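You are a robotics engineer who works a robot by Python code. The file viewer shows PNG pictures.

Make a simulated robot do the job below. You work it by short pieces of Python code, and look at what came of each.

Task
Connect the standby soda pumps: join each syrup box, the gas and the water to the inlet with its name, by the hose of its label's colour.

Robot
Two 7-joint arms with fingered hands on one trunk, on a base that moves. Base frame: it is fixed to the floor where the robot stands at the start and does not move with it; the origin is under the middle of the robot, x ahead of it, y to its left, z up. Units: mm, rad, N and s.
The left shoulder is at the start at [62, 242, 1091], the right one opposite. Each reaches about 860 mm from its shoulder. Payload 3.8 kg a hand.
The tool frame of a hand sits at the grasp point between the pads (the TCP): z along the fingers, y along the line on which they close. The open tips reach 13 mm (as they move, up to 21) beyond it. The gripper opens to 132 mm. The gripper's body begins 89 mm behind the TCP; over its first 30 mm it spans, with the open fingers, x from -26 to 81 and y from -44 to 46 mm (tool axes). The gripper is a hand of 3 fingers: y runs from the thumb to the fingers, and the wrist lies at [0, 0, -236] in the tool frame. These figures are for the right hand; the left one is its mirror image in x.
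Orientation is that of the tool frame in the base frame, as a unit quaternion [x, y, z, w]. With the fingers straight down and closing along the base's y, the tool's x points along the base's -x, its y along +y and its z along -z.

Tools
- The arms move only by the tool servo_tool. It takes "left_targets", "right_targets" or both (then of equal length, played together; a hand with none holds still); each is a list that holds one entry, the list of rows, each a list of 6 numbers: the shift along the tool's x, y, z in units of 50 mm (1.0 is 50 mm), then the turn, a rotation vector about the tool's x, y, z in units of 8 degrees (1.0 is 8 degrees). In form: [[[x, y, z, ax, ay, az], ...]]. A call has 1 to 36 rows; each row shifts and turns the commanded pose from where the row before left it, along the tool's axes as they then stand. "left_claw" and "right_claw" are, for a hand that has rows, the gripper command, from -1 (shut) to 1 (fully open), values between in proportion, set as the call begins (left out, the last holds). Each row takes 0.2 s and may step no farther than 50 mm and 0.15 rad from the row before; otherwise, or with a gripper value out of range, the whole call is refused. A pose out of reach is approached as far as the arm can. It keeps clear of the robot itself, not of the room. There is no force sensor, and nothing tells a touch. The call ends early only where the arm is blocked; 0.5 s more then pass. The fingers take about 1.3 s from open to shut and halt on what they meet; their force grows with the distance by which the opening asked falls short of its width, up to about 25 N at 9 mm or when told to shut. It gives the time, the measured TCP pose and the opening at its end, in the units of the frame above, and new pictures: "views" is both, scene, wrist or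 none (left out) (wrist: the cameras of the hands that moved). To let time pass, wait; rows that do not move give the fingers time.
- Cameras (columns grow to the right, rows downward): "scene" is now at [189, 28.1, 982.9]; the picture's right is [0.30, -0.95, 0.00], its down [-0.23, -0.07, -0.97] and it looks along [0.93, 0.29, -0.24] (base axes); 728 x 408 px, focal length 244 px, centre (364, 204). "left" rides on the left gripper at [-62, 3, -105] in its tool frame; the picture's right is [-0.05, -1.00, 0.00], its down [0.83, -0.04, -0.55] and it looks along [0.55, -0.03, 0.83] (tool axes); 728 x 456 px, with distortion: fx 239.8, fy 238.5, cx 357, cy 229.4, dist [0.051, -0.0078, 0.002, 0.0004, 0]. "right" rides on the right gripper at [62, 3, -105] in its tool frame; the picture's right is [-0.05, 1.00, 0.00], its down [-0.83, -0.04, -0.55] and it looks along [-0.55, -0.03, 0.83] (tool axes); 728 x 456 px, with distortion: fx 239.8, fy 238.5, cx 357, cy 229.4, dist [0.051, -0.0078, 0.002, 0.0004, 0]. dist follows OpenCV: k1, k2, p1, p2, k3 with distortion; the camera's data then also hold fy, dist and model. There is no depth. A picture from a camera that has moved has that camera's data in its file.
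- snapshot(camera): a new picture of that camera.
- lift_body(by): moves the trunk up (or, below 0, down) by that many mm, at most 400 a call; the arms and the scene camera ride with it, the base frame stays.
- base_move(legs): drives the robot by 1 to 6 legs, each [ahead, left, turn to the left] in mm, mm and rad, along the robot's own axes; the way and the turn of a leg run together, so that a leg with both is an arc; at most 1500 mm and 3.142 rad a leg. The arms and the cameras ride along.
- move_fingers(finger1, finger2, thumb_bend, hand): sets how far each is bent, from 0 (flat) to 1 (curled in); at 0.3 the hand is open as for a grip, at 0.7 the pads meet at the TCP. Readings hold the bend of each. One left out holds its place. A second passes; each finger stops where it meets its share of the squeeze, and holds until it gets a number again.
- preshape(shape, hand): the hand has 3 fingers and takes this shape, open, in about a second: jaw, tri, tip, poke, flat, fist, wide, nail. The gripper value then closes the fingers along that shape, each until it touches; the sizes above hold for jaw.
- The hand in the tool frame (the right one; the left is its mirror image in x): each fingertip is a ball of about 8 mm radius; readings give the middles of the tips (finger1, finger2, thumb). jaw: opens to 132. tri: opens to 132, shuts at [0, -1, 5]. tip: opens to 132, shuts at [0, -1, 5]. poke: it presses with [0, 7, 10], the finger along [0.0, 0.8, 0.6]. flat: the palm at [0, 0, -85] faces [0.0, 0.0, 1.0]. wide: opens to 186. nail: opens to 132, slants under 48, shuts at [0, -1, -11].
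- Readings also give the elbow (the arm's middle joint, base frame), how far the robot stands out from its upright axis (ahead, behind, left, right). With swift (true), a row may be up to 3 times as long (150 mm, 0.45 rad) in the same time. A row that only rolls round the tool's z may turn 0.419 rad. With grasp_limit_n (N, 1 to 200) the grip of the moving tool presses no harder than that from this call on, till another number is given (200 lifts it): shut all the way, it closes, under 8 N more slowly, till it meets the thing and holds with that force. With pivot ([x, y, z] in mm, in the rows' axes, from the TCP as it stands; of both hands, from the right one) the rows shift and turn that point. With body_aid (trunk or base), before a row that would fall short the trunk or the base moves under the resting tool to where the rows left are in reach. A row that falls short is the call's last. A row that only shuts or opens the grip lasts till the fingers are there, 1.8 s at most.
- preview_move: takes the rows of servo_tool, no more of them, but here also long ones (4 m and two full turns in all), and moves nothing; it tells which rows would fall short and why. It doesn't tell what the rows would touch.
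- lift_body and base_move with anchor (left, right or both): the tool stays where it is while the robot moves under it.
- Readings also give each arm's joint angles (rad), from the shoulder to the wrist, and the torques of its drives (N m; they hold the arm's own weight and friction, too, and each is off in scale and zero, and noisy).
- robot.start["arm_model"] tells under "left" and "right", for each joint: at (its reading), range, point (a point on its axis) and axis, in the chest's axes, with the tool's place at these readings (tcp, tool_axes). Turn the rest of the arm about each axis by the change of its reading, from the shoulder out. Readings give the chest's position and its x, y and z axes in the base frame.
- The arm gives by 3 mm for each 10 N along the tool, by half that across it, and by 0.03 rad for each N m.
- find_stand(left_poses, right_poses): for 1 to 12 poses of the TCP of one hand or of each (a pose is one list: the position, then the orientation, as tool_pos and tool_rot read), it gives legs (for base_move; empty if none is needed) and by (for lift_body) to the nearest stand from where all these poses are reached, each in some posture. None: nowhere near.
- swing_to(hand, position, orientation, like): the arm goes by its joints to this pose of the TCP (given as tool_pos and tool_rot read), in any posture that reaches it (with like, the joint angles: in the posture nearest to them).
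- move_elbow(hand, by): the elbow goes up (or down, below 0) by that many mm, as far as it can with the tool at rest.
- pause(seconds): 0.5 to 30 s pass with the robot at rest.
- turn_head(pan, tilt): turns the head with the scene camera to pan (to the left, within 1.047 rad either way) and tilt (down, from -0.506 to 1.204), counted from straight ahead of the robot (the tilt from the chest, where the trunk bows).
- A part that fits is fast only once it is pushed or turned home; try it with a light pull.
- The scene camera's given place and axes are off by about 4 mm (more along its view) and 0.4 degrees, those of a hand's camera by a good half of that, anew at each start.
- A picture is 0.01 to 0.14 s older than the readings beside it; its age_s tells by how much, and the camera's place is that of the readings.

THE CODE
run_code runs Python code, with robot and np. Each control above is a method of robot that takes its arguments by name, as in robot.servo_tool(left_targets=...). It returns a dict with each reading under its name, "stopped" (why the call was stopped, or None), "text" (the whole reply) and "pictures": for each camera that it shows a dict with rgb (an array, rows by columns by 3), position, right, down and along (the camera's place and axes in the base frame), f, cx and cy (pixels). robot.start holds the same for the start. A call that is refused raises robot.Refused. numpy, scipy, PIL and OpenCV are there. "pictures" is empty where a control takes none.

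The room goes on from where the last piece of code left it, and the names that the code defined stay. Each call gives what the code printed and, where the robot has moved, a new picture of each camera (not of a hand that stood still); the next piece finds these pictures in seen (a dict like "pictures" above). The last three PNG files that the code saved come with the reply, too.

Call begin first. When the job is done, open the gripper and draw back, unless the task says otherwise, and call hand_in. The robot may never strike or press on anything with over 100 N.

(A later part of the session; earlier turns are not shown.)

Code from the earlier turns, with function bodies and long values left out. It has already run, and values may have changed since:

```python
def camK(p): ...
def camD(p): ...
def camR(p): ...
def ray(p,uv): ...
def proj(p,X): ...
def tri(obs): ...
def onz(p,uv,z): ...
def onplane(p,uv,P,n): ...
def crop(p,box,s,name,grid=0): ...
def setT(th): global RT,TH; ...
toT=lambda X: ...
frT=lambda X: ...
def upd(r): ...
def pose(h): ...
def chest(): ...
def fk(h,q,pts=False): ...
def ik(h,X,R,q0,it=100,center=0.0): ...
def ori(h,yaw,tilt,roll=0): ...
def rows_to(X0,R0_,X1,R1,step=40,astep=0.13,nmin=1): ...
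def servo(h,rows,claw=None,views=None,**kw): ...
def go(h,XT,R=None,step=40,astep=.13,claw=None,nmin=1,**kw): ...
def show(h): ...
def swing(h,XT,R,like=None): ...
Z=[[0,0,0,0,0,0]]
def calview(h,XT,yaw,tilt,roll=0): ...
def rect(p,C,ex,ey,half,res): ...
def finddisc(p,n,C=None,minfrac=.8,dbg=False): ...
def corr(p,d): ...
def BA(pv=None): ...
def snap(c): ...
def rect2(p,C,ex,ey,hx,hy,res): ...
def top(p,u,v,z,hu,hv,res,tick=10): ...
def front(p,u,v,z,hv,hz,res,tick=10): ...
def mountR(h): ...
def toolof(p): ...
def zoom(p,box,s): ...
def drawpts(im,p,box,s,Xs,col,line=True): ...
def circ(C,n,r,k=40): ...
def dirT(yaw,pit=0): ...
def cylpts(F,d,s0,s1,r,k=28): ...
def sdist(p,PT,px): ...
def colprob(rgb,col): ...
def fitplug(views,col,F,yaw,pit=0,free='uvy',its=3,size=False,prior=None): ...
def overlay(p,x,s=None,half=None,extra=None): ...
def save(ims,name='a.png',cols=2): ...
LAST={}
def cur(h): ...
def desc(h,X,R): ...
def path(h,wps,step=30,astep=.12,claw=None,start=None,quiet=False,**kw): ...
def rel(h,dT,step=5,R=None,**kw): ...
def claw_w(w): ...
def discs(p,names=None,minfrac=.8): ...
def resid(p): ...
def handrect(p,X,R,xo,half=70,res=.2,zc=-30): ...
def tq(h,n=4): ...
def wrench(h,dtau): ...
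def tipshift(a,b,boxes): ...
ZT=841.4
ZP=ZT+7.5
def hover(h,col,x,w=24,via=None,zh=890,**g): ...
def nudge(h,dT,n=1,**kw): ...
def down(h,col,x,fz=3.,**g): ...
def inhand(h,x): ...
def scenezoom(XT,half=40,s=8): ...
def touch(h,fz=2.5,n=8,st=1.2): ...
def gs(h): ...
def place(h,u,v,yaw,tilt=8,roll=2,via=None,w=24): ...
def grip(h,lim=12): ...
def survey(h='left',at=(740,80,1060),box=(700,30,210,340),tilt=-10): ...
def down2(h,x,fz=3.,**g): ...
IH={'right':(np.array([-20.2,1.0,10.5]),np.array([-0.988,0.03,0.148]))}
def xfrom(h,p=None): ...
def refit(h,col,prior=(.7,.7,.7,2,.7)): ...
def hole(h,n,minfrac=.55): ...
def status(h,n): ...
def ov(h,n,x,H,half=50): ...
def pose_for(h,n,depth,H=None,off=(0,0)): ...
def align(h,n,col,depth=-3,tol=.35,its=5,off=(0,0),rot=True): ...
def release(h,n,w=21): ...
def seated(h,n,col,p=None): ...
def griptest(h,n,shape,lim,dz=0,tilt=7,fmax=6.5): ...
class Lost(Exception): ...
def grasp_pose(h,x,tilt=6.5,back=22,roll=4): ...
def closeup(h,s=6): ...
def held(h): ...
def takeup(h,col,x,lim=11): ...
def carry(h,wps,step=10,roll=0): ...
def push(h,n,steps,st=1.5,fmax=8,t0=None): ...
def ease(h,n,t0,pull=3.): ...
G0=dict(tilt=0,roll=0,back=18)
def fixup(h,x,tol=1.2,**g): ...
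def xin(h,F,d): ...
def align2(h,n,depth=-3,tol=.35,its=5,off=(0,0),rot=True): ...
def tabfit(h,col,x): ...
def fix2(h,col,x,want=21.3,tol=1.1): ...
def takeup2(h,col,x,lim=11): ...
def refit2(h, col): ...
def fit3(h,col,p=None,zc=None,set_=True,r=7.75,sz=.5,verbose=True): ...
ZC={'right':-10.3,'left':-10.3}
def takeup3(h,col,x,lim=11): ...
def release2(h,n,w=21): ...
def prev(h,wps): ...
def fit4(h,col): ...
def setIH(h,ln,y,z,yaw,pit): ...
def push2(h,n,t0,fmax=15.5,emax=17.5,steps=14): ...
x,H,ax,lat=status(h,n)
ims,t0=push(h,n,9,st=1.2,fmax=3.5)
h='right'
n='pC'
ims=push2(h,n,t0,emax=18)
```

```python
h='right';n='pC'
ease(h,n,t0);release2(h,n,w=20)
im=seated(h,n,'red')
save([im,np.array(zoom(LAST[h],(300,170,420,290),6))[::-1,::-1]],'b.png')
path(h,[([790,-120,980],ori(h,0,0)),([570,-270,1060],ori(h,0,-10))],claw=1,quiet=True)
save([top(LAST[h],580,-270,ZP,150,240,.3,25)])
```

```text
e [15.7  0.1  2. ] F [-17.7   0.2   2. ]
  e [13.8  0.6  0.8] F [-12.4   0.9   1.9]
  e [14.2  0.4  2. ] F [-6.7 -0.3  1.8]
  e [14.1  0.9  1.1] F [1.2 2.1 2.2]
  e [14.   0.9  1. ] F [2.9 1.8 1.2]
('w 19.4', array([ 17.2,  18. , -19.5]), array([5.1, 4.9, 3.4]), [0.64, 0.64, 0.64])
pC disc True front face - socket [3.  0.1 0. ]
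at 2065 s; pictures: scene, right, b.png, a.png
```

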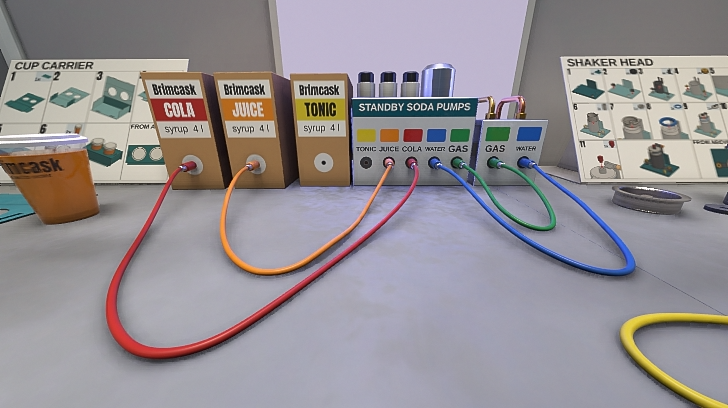

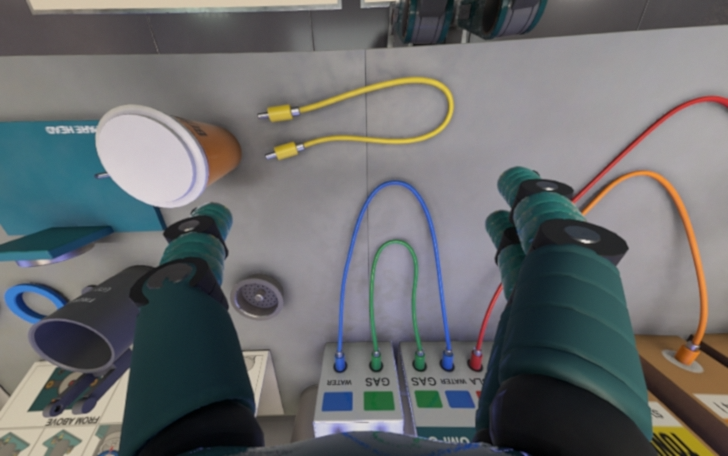

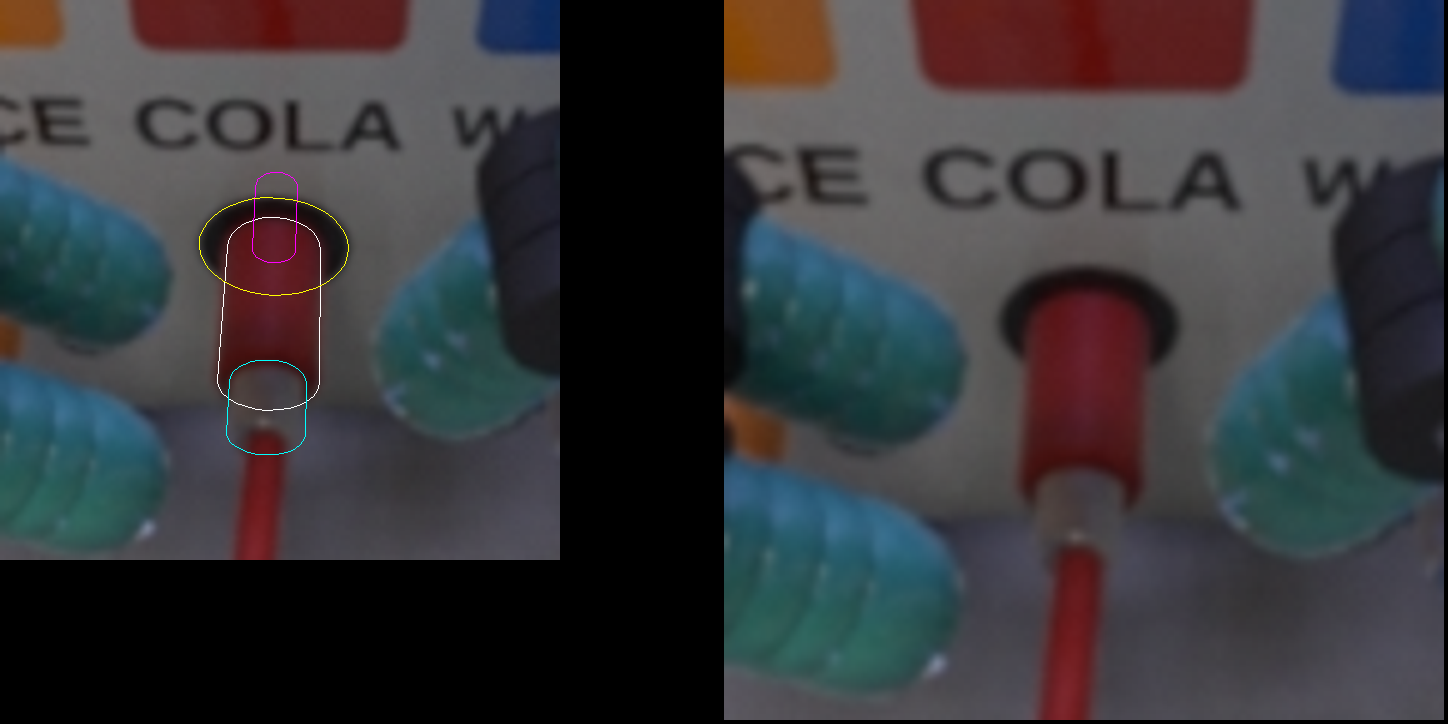

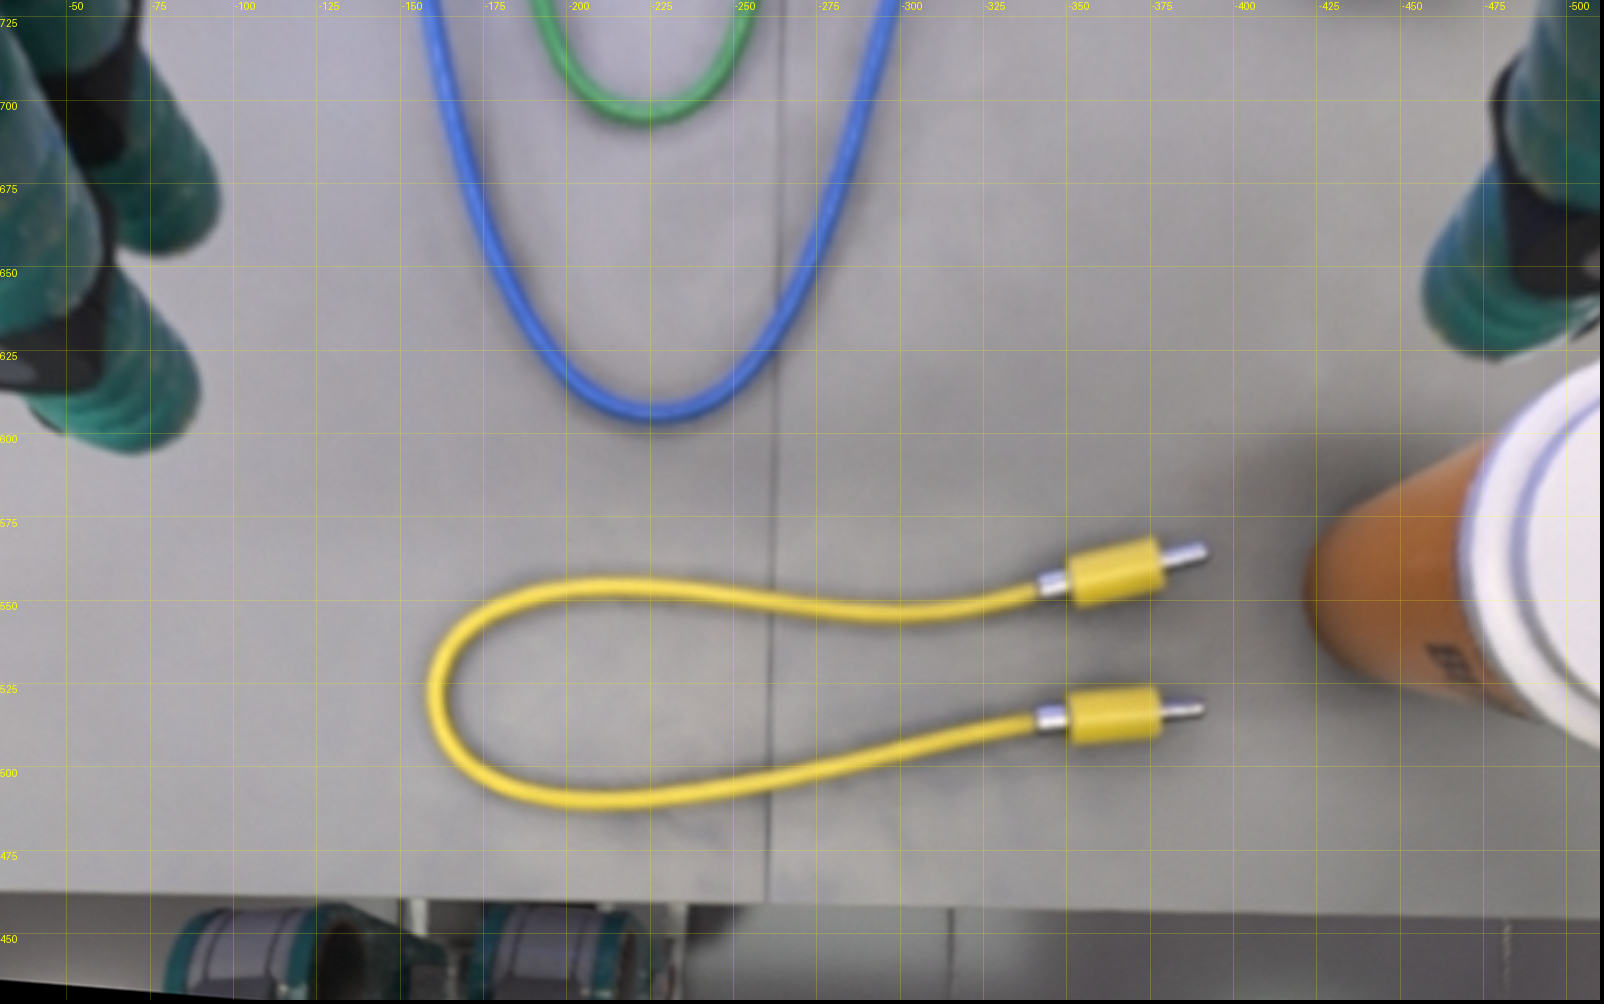

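```python
h='right';R=ori(h,90,0)
prev(h,[([530,-205,1000],R),([522,-205,858],R),([532,-10,858],R)])
path(h,[([560,-230,1050],ori(h,45,0))],claw=claw_w(5),quiet=True)
path(h,[([524,-205,1000],R),([522,-205,885],R,15)])
save([closeup(h,4),top(LAST[h],522,-205,ZT+3,70,70,.3)])
```

```text
14 right hand would fall short: row 8, 9, 10, 11, 12, 13 (row 8: joint 4 at its end (1 is at the shoulder); short by 31.0 mm and 0.0 rad; another posture of the arm reaches the last pose; with body_aid the robot looks for a place from which the rows are in reach)
right fingertips at the last pose, as now bent (base frame): [[441.0, 119.0, 853.0], [434.0, 141.0, 853.0], [579.0, 176.0, 854.0]]
!! right hand out of reach, approached as far as the arm can: row 9 (row 9: joint 4, 6 at its end (1 is at the shoulder); short by 13.0 mm and 0.0 rad)
right T [ 524.1 -204.9  985.1] yaw 90.0 tilt 0.3 roll 0.5 w 4.2 err [  2.1   0.1 100.1] q [1.456, 1.192, -0.353, 2.508, 2.037, -2.005, -1.44]
at 2071 s; pictures: scene, right, a.png
```

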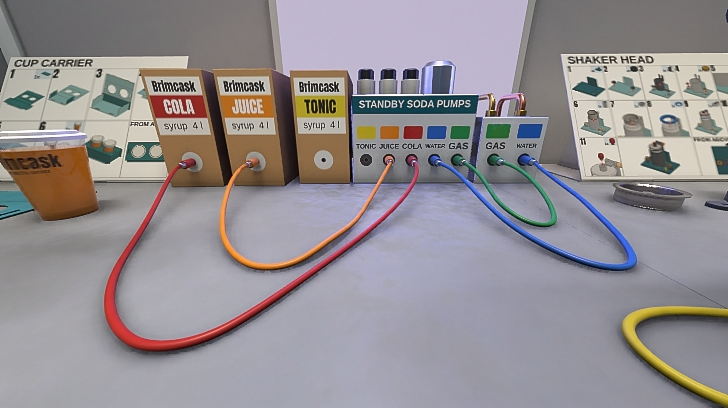

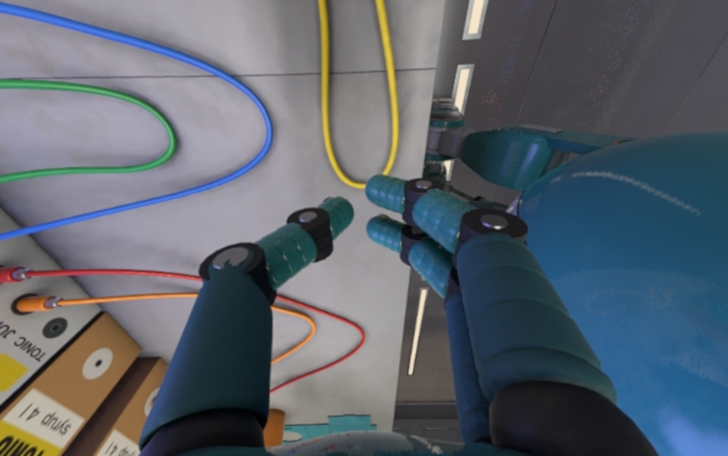

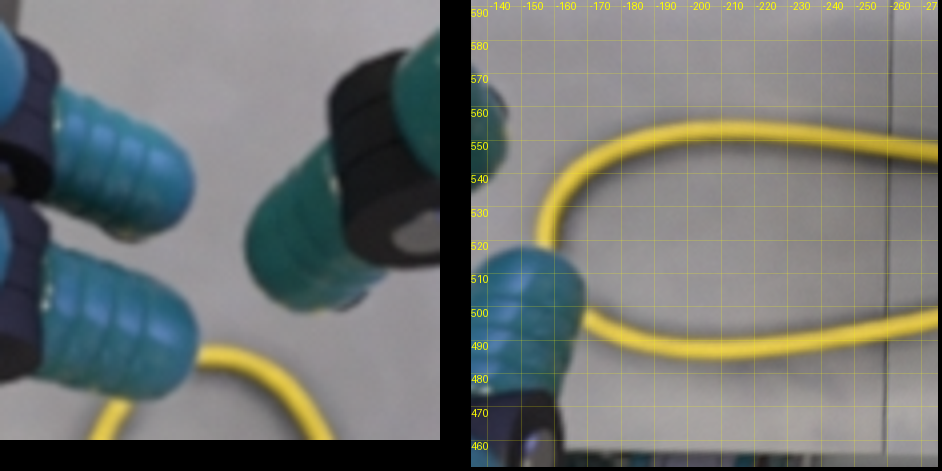

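```python
path('right',[([580,-240,1030],ori('right',60,0)),([640,-350,1100],ori('right',0,5))])
h='left';R=ori(h,-90,0)
upd(robot.preshape(shape='jaw',hand=h))
servo(h,Z*3,claw=claw_w(5))
prev(h,[([620,0,1060],ori(h,-45,0)),([530,-205,1000],R),([522,-205,858],R),([535,-10,858],R)])
```

```text
right T [ 640.1 -351.5 1101. ] yaw -0.0 tilt 5.0 roll 0.2 w 4.2 err [ 0.1 -1.5  1. ] q [1.747, 1.703, -0.675, 1.929, 1.969, -1.955, -0.773]
17 every row is in reach
left fingertips at the last pose, as now bent (base frame): [[500.0, 164.0, 854.0], [507.0, 141.0, 853.0], [523.0, 158.0, 855.0]]
at 2079 s; pictures: scene, right, left
```

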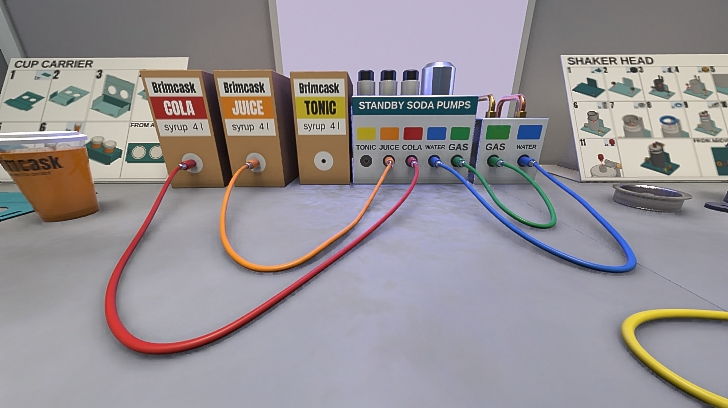

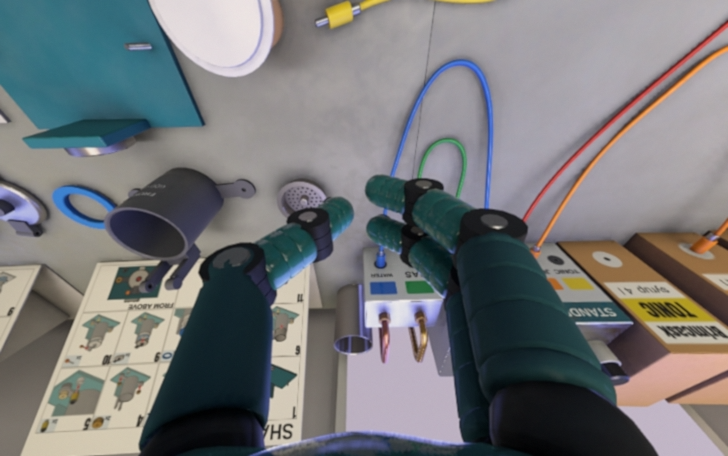

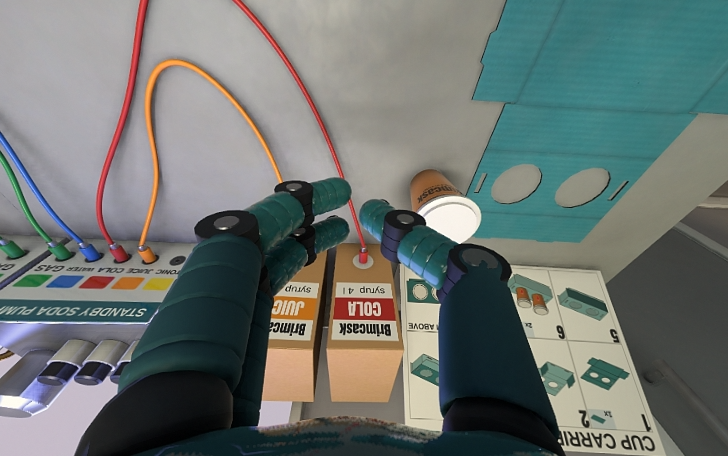

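```python
path('right',[([620,-440,1120],ori('right',0,5))],quiet=True)
h='left';R=ori(h,-90,0)
path(h,[([630,60,1020],ori(h,-45,0)),([545,-170,930],R),([522,-205,885],R,12)])
im=top(LAST[h],522,-205,ZT+3,70,70,.3)
path(h,[([522,-205,859],R,5)],start=toolof(LAST[h]))
X,F=touch(h,fz=1.5,n=5,st=1.0);print(X,F)
nudge(h,[0,0,1.4])
save([im,LAST[h]['rgb']])
```

```text
left T [ 523.5 -204.8  883.3] yaw -90.0 tilt -0.4 roll 0.1 w 5.9 err [ 1.5  0.2 -1.7] q [2.15, 0.065, -1.332, 1.529, 1.651, -1.518, -1.225]
left T [ 520.7 -205.3  860.2] yaw -89.9 tilt 0.1 roll 0.2 w 5.9 err [-1.3 -0.3  1.2] q [2.112, 0.054, -1.367, 1.539, 1.609, -1.484, -1.211]
[ 519.869 -203.686  855.051] [ 0.157 -0.324  0.086]
at 2103 s; pictures: scene, right, left, a.png
```

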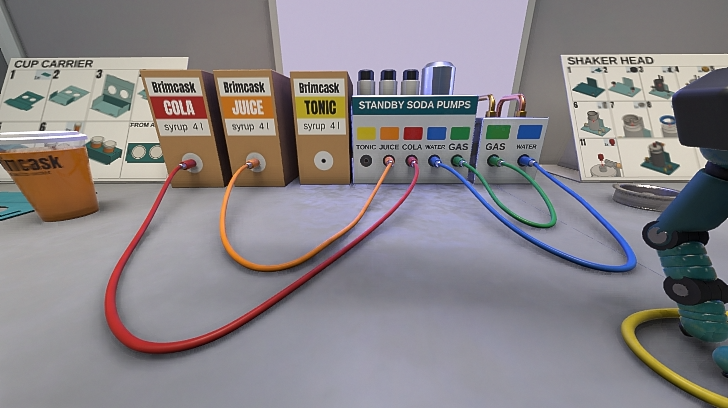

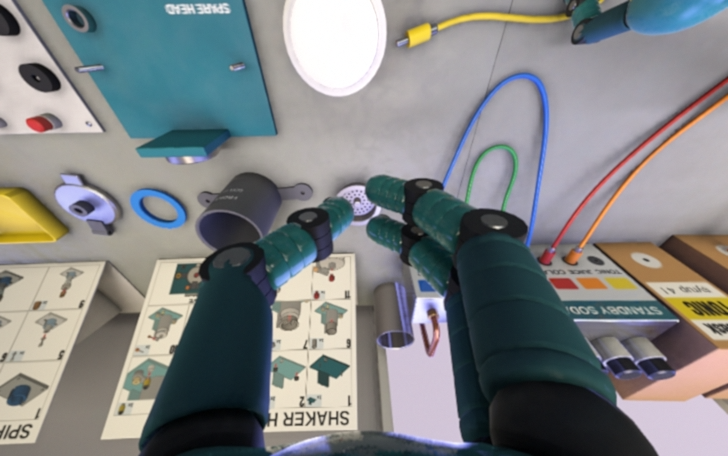

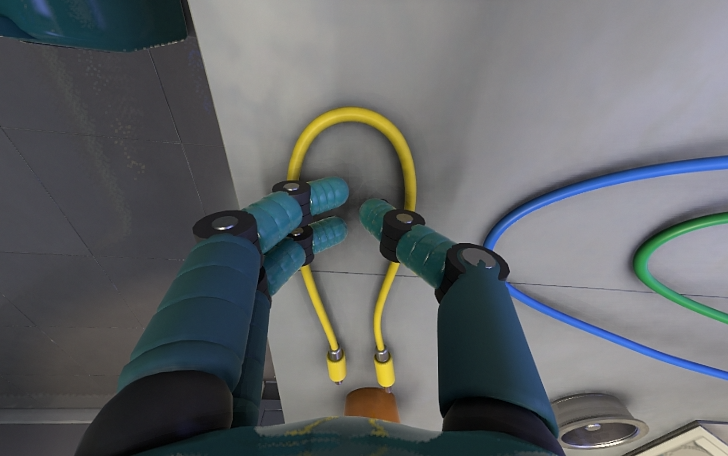

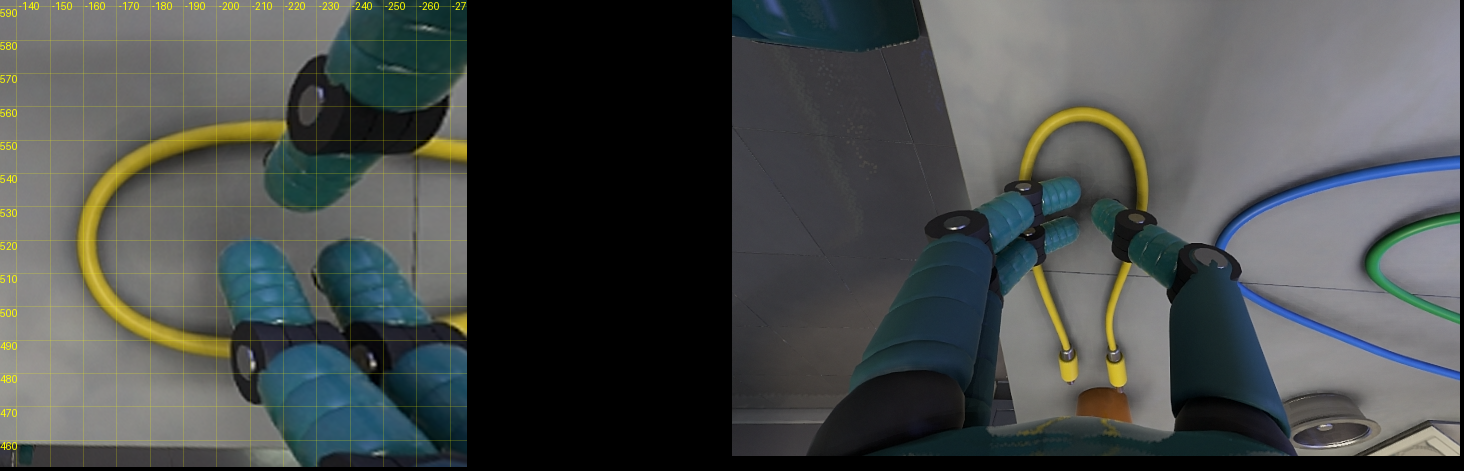

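```python
h='left';R=ori(h,-90,0);ims=[]
for u,v in ((526,-140),(533,-75),(541,-10)):
    path(h,[([u,v,856],R,7)]);ims.append(LAST[h]['rgb'])
rel(h,[0,-8,45],step=8,quiet=True)
path(h,[([580,-110,1000],ori(h,-60,-5))],claw=1,quiet=True)
save(ims,'b.png')
save([top(LAST[h],570,-110,ZP,130,170,.25,25)])
```

```text
left T [ 526.6 -142.1  857.9] yaw -89.9 tilt 0.1 roll 0.2 w 5.9 err [ 0.6 -2.1  1.9] q [2.07, 0.241, -1.386, 1.792, 1.597, -1.468, -1.148]
left T [532.6 -75.  856.6] yaw -90.0 tilt 0.1 roll -0.3 w 6.4 err [-0.4 -0.   0.6] q [2.016, 0.438, -1.391, 2.025, 1.569, -1.468, -1.121]
left T [541.3 -10.9 856.7] yaw -90.0 tilt 0.2 roll -0.1 w 5.7 err [ 0.3 -0.9  0.7] q [1.983, 0.642, -1.4, 2.194, 1.567, -1.45, -1.161]
at 2116 s; pictures: scene, left, b.png, a.png
```

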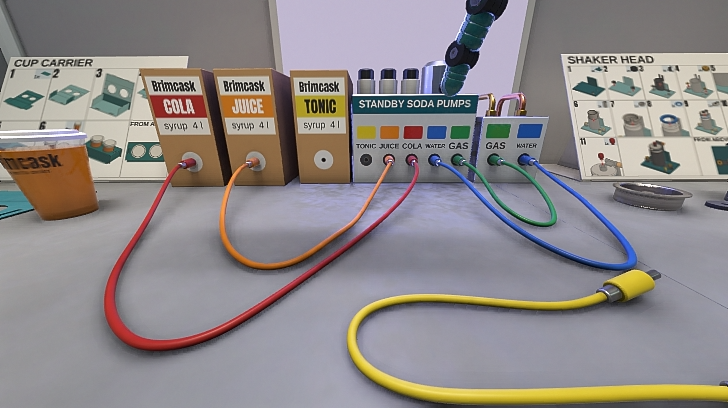

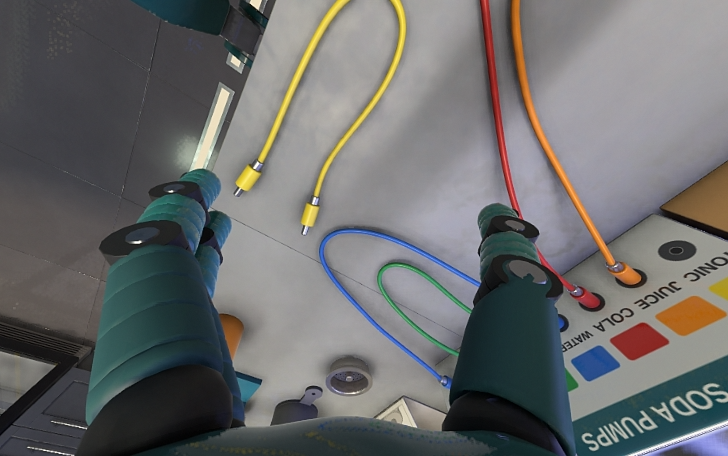

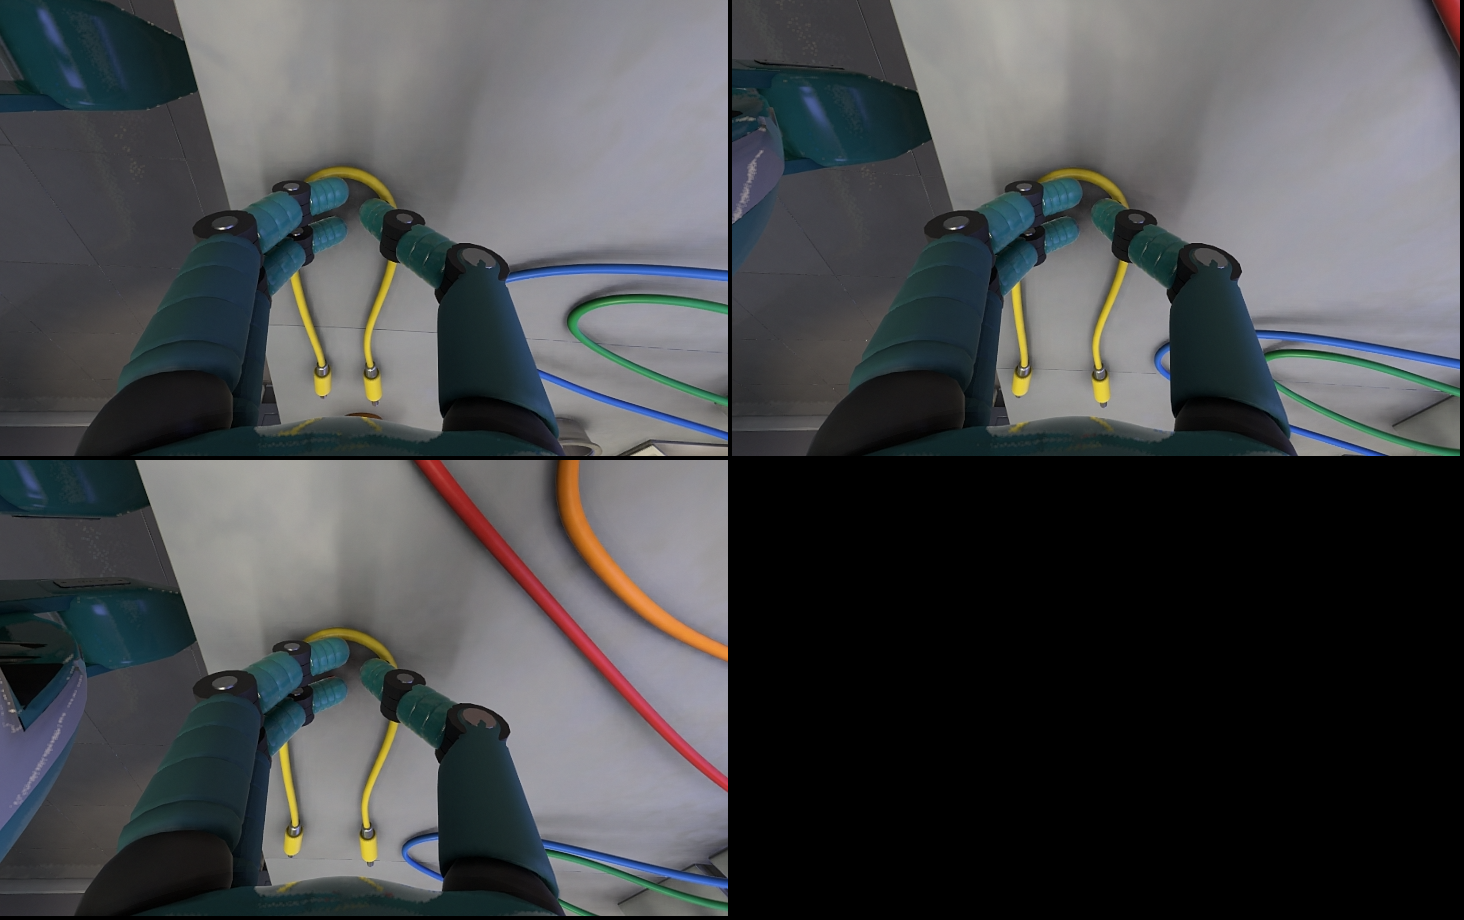

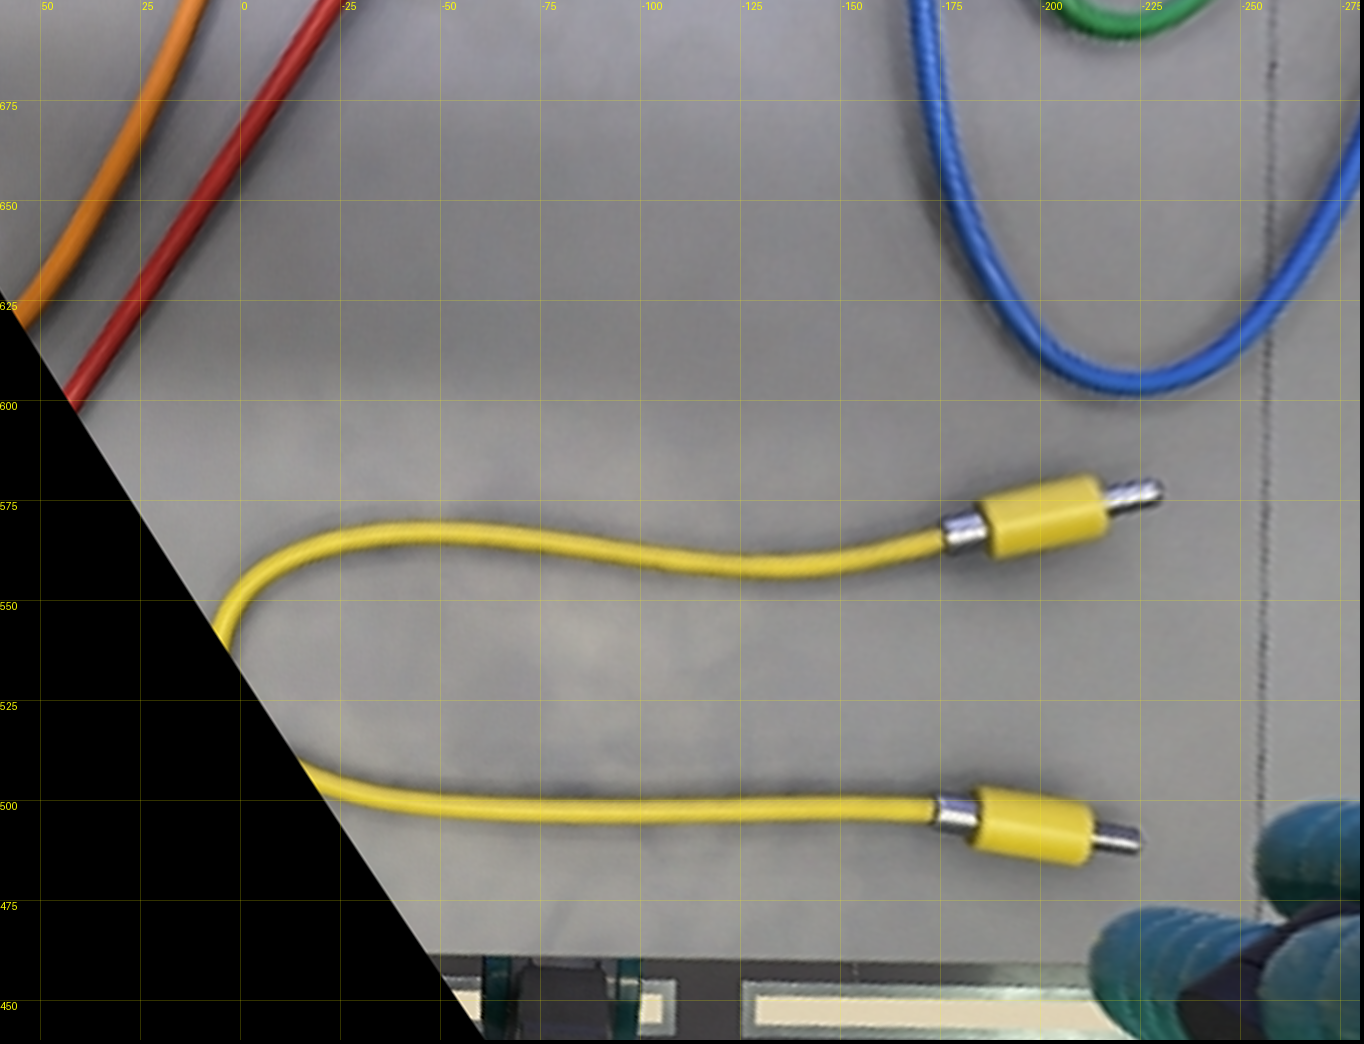

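```python
h='left'
xf=fitplug([LAST[h]],'yellow',[574,-215,ZP],-78);xn=fitplug([LAST[h]],'yellow',[492,-211,ZP],-99);print(xf[:5],xn[:5])
x=hover(h,'yellow',xf,w=23,zh=885,**G0)
ims=[overlay(LAST[h],x)]
x=down(h,'yellow',x,fz=2.,**G0)
ims+=[closeup(h,4)]
save(ims)
```

```text
[ 572.703 -212.045  848.9    -78.481    0.   ] [ 491.443 -209.235  848.9    -99.248    0.   ]
left T [ 570.4 -192.7  884.6] yaw -78.4 tilt -0.0 roll -0.1 w 22.9 err [ 1.3  1.7 -0.4] q [2.175, 0.138, -1.388, 1.468, 1.7, -1.471, -1.157]
plug [ 572.4 -213.1  848.9  -78.3    0. ]
plug [ 573.8 -212.6  848.9  -78.3    0. ]
  z 857.1 [0. 0. 0.]
  z 855.5 [0. 0. 0.]
  z 855.1 [-0.1 -0.3  2. ]
left T [ 567.5 -195.4  855.1] yaw -78.4 tilt -0.2 roll 0.3 w 22.4 target [ 570.2 -195.   854.6]
at 2132 s; pictures: scene, left, a.png
```

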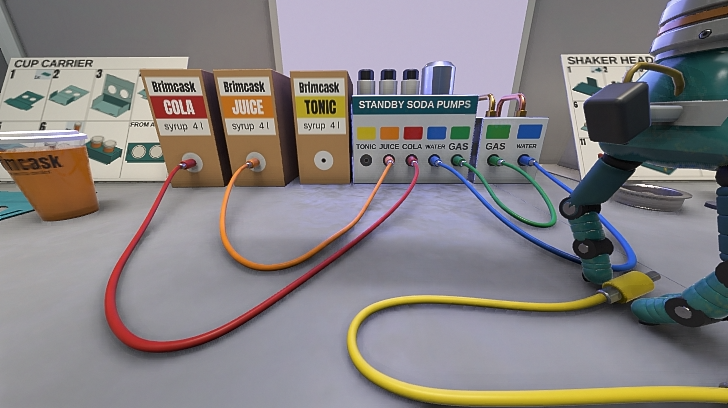

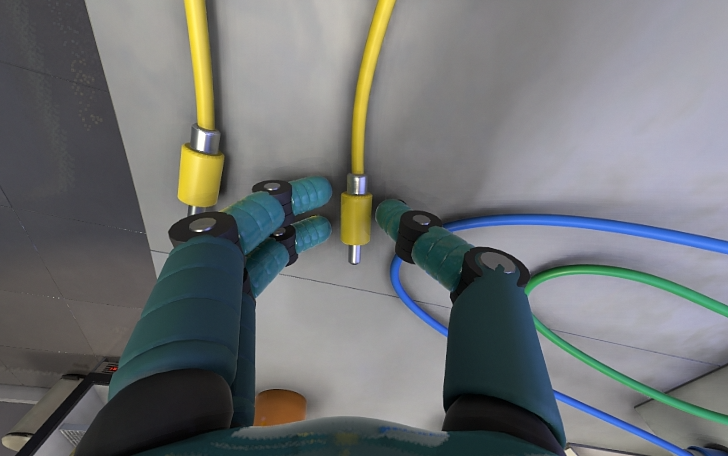

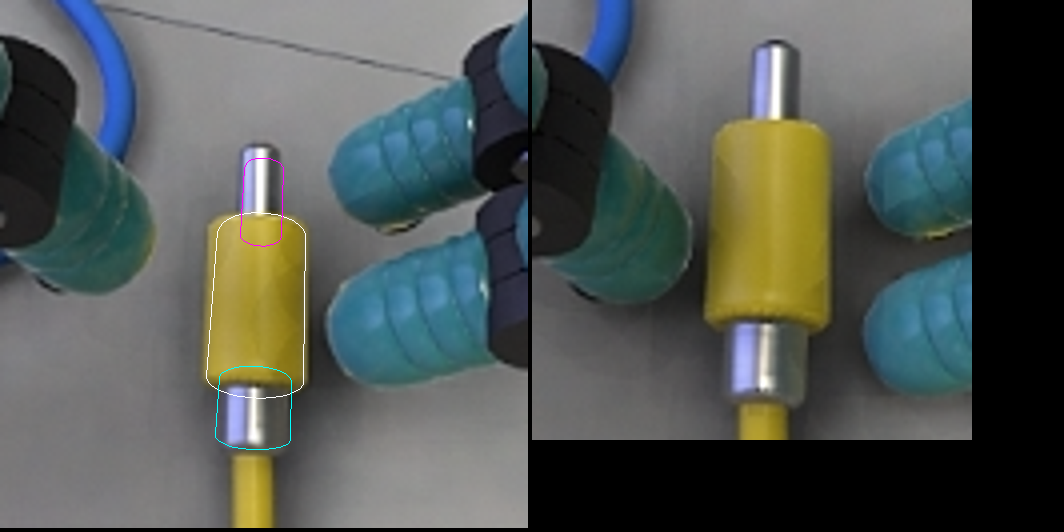

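```python
h='left'
setIH(h,14,-1,3.5,0,-20);ZC[h]=3.3
x=fit3(h,'yellow');print(x.round(1));ims=[overlay(LAST[h],x,half=50,s=6)]
nudge(h,[0,0,5],2)
X,R=grasp_pose(h,x,tilt=14,roll=0,back=17);print(X)
path(h,[(X+[0,0,4],R,4)],astep=.05,start=toolof(LAST[h]))
print(touch(h,fz=1.6,n=7,st=1.1))
IH[h]=inhand(h,x);F,d=IH[h];ZC[h]=float(F[2]+d[2]*(4-F[0])/d[0]);x=fit3(h,'yellow');print(x.round(1));ims+=[overlay(LAST[h],x,half=50,s=6)]
save(ims)
```

```text
fit3 F [15.9 -1.7  0.4] len 12.2 y -1.7 z 3.3 yaw -0.2 pitch(tool) -13.6
[ 572.4 -210.6  854.7  -78.1   13.4]
[ 568.672 -192.886  857.155]
left T [ 568.7 -193.3  859.4] yaw -78.1 tilt 14.2 roll -0.1 w 24.5 err [ 0.1 -0.4 -1.7] q [2.072, 0.281, -1.417, 1.745, 1.47, -1.23, -1.002]
(array([ 567.596, -192.128,  857.731]), array([ 0.139, -0.052,  4.569]))
fit3 F [18.1 -0.   7.6] len 14.1 y -0.1 z 7.4 yaw 0.1 pitch(tool) 0.6
[ 571.6 -211.1  854.8  -78.3   13.6]
at 2144 s; pictures: scene, left, a.png
```

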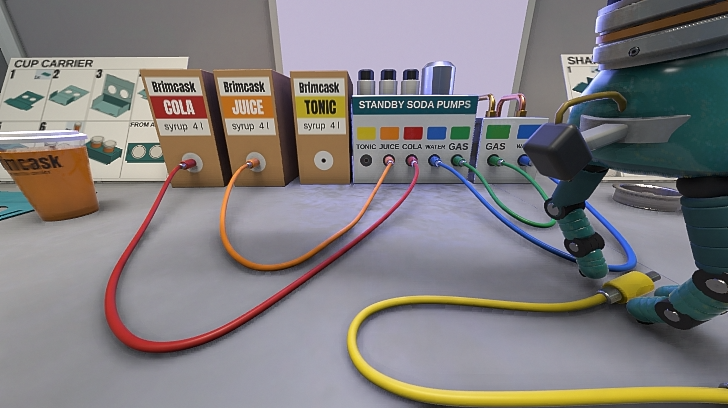

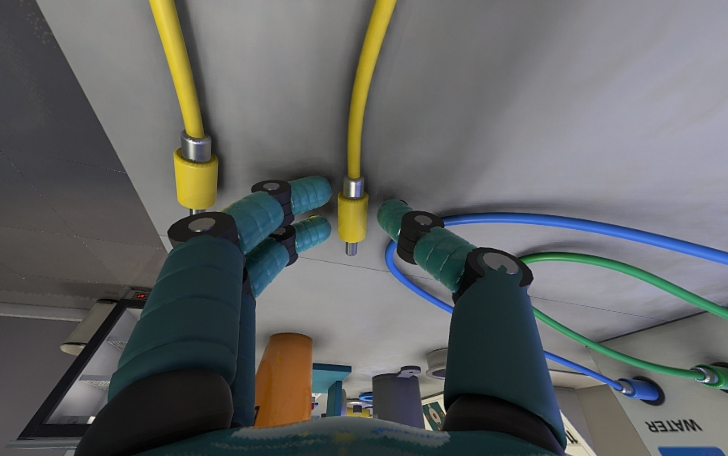

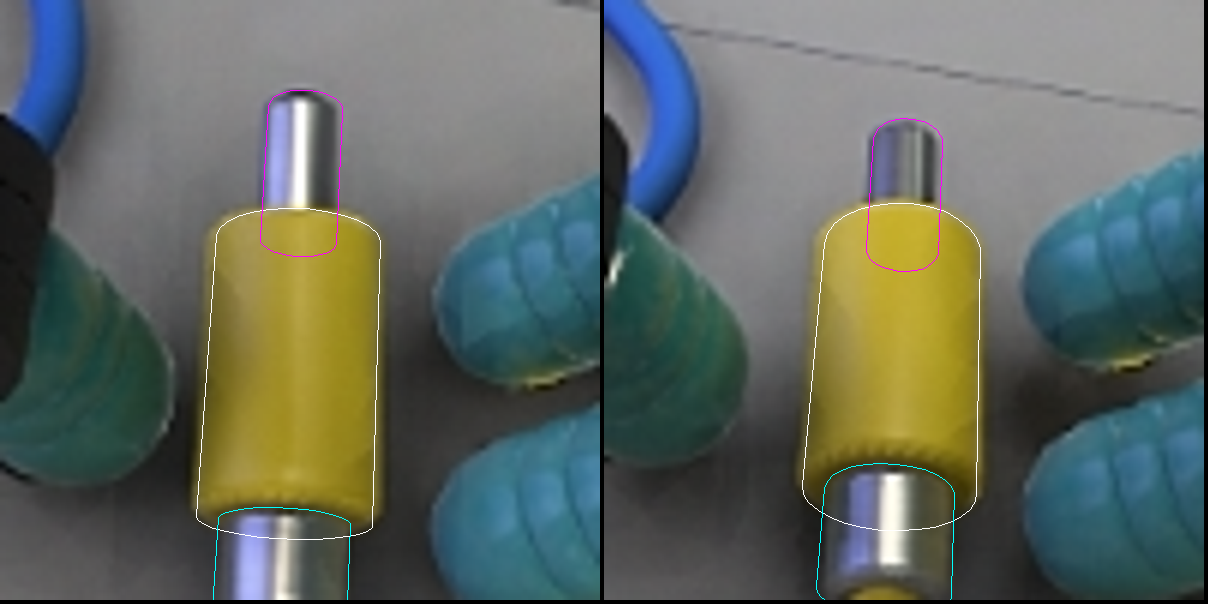

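```python
h='left'
nudge(h,[0,0,4],2)
X,R=grasp_pose(h,x,tilt=4,roll=0,back=17);print(X)
path(h,[(X+[0,0,4],R,4)],astep=.05,start=toolof(LAST[h]))
print(touch(h,fz=1.4,n=7,st=1.1))
IH[h]=inhand(h,x);F,d=IH[h];ZC[h]=float(F[2]+d[2]*(4-F[0])/d[0]);x=fit3(h,'yellow');ims=[overlay(LAST[h],x,half=50,s=6)]
print(grip(h,10));x=fit3(h,'yellow');ims+=[overlay(LAST[h],x,half=50,s=6)]
save(ims)
```

```text
[ 568.092 -194.143  855.225]
left T [ 568.5 -193.6  859.7] yaw -78.2 tilt 4.2 roll 0.0 w 24.8 err [0.4 0.6 0.4] q [2.117, 0.173, -1.414, 1.557, 1.614, -1.375, -1.105]
(array([ 568.873, -193.202,  855.216]), array([-1.066,  0.095,  2.824]))
fit3 F [17.6 -0.   2. ] len 13.8 y -0.1 z 4.1 yaw 0.1 pitch(tool) -8.6
grip ('w 11.1', array([ 12.6,  11.5, -14.6]), array([4.4, 5.5, 3.6]), [0.68, 0.67, 0.66]) -> ('w 10.6', array([ 12.6,  11.5, -14.6]), array([4.4, 5.5, 3.6]), [0.67, 0.67, 0.66])
True
fit3 F [17.9 -2.2  1.9] len 14.1 y -1.2 z 4.1 yaw -4.3 pitch(tool) -8.9
at 2167 s; pictures: scene, left, a.png
```

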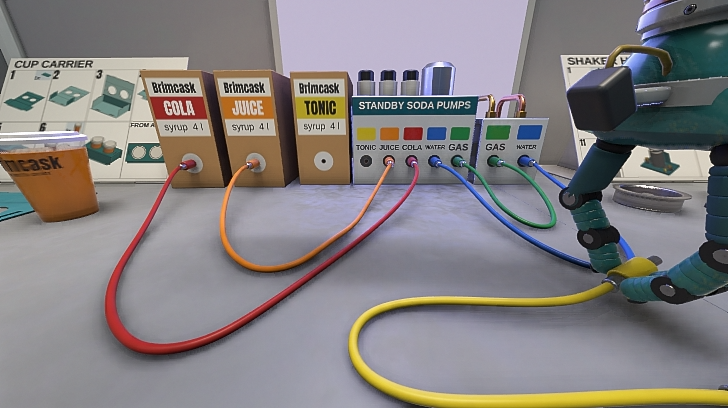

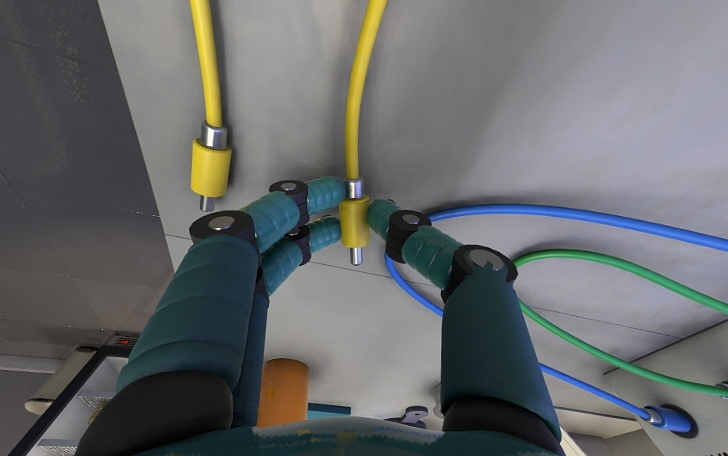

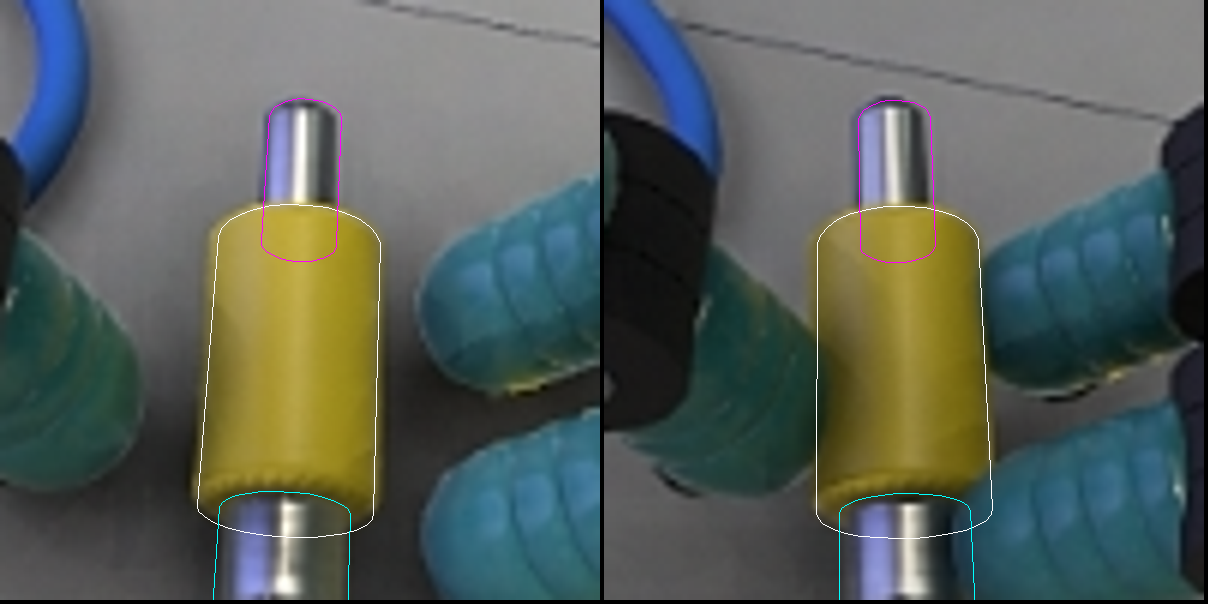

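```python
h='left'
upd(robot.turn_head(pan=-.5,tilt=.6));ims=[]
try:
    for w in [([610,-190,875],-68,2,0),([665,-155,878],-52,0,0),([715,-105,882],-35,-2,0)]:
        carry(h,[w],step=7);ims.append(snap('scene')['rgb'])
    save(ims,'b.png')
except Lost: print('lost')
```

```text
left T [ 609.2 -190.6  875.1] yaw -68.3 tilt 1.7 roll -0.1 w 10.6 [ 12.6  11.5 -14.6]
left T [ 663.8 -155.1  876.1] yaw -51.9 tilt 0.3 roll 0.1 w 10.7 [ 12.6  11.5 -14.6]
left T [ 715.6 -106.1  883.1] yaw -34.9 tilt -2.0 roll -0.4 w 10.7 [ 12.6  11.5 -14.6]
at 2177 s; pictures: scene, left, b.png
```

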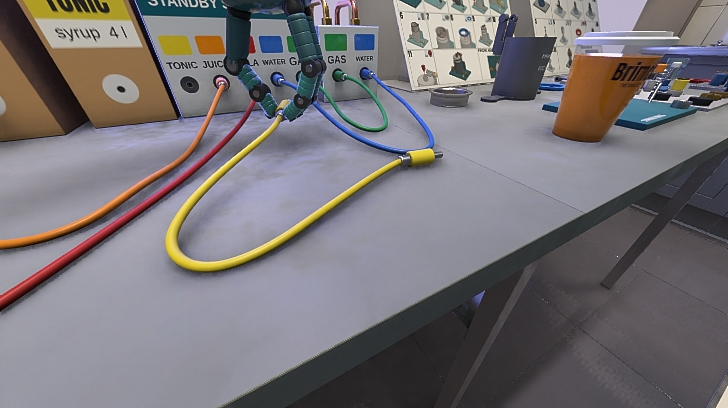

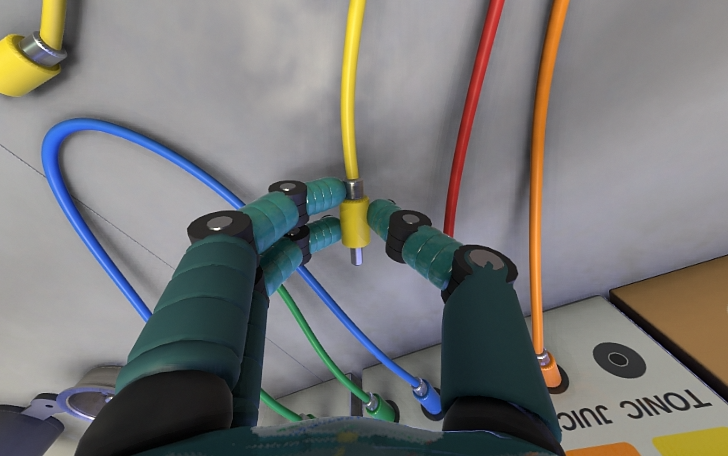

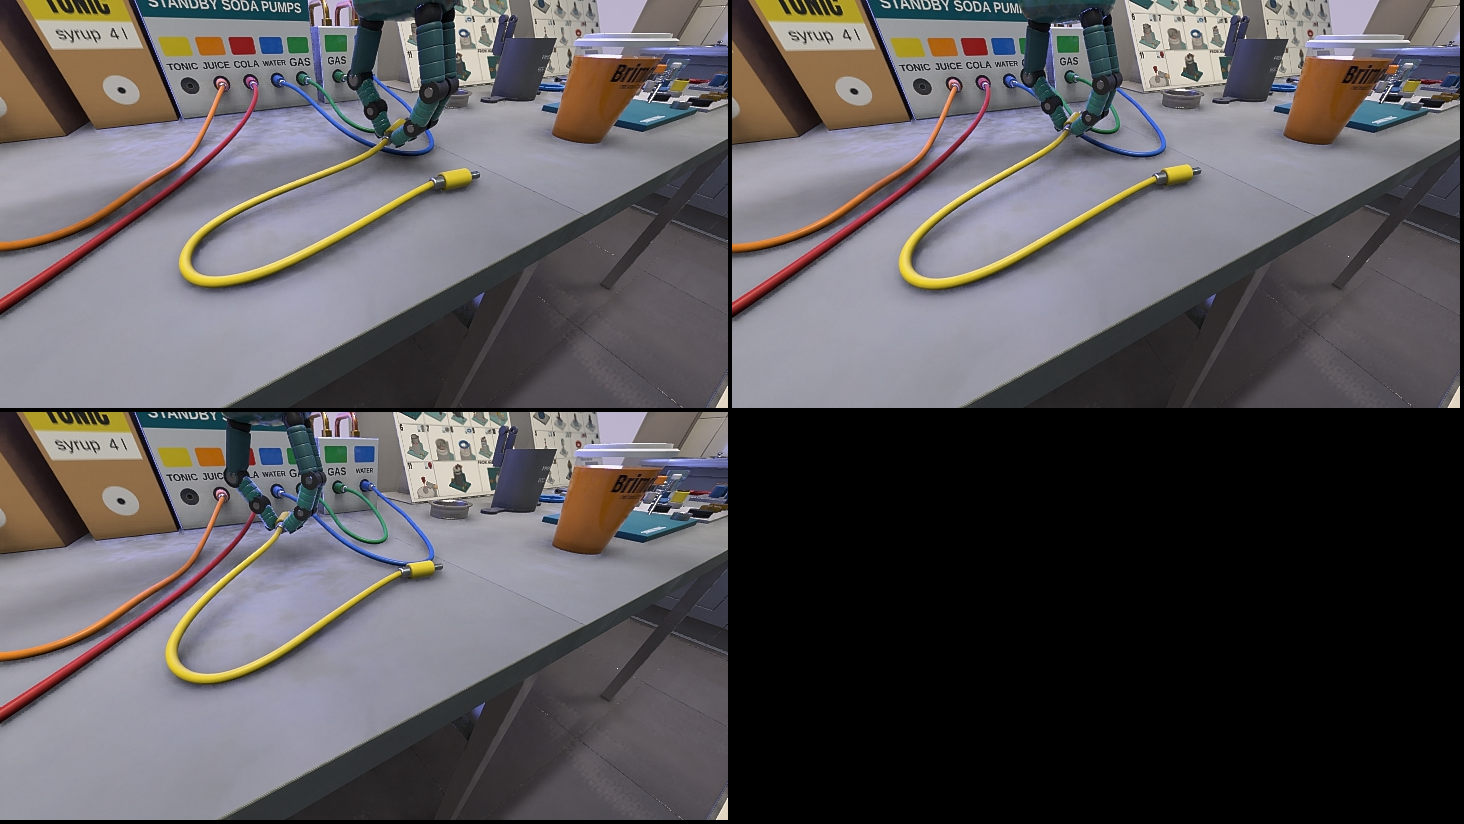

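```python
h='left'
upd(robot.turn_head(pan=-.1,tilt=.5));ims=[]
try:
    for w in [([750,-40,895],-15,-4,0),([770,35,892],3,-4,0),([775,100,880],18,-3,0)]:
        carry(h,[w],step=7);ims.append(snap('scene')['rgb'])
    save(ims,'b.png')
except Lost: print('lost')
```

```text
left T [750.2 -37.5 895.4] yaw -14.9 tilt -4.3 roll 0.2 w 10.7 [ 12.6  11.5 -14.6]
left T [770.8  34.1 890.8] yaw 3.0 tilt -4.0 roll -0.1 w 10.7 [ 12.6  11.5 -14.6]
left T [775.3 101.7 879.6] yaw 18.1 tilt -2.8 roll -0.0 w 10.5 [ 12.6  11.5 -14.6]
at 2187 s; pictures: scene, left, b.png
```

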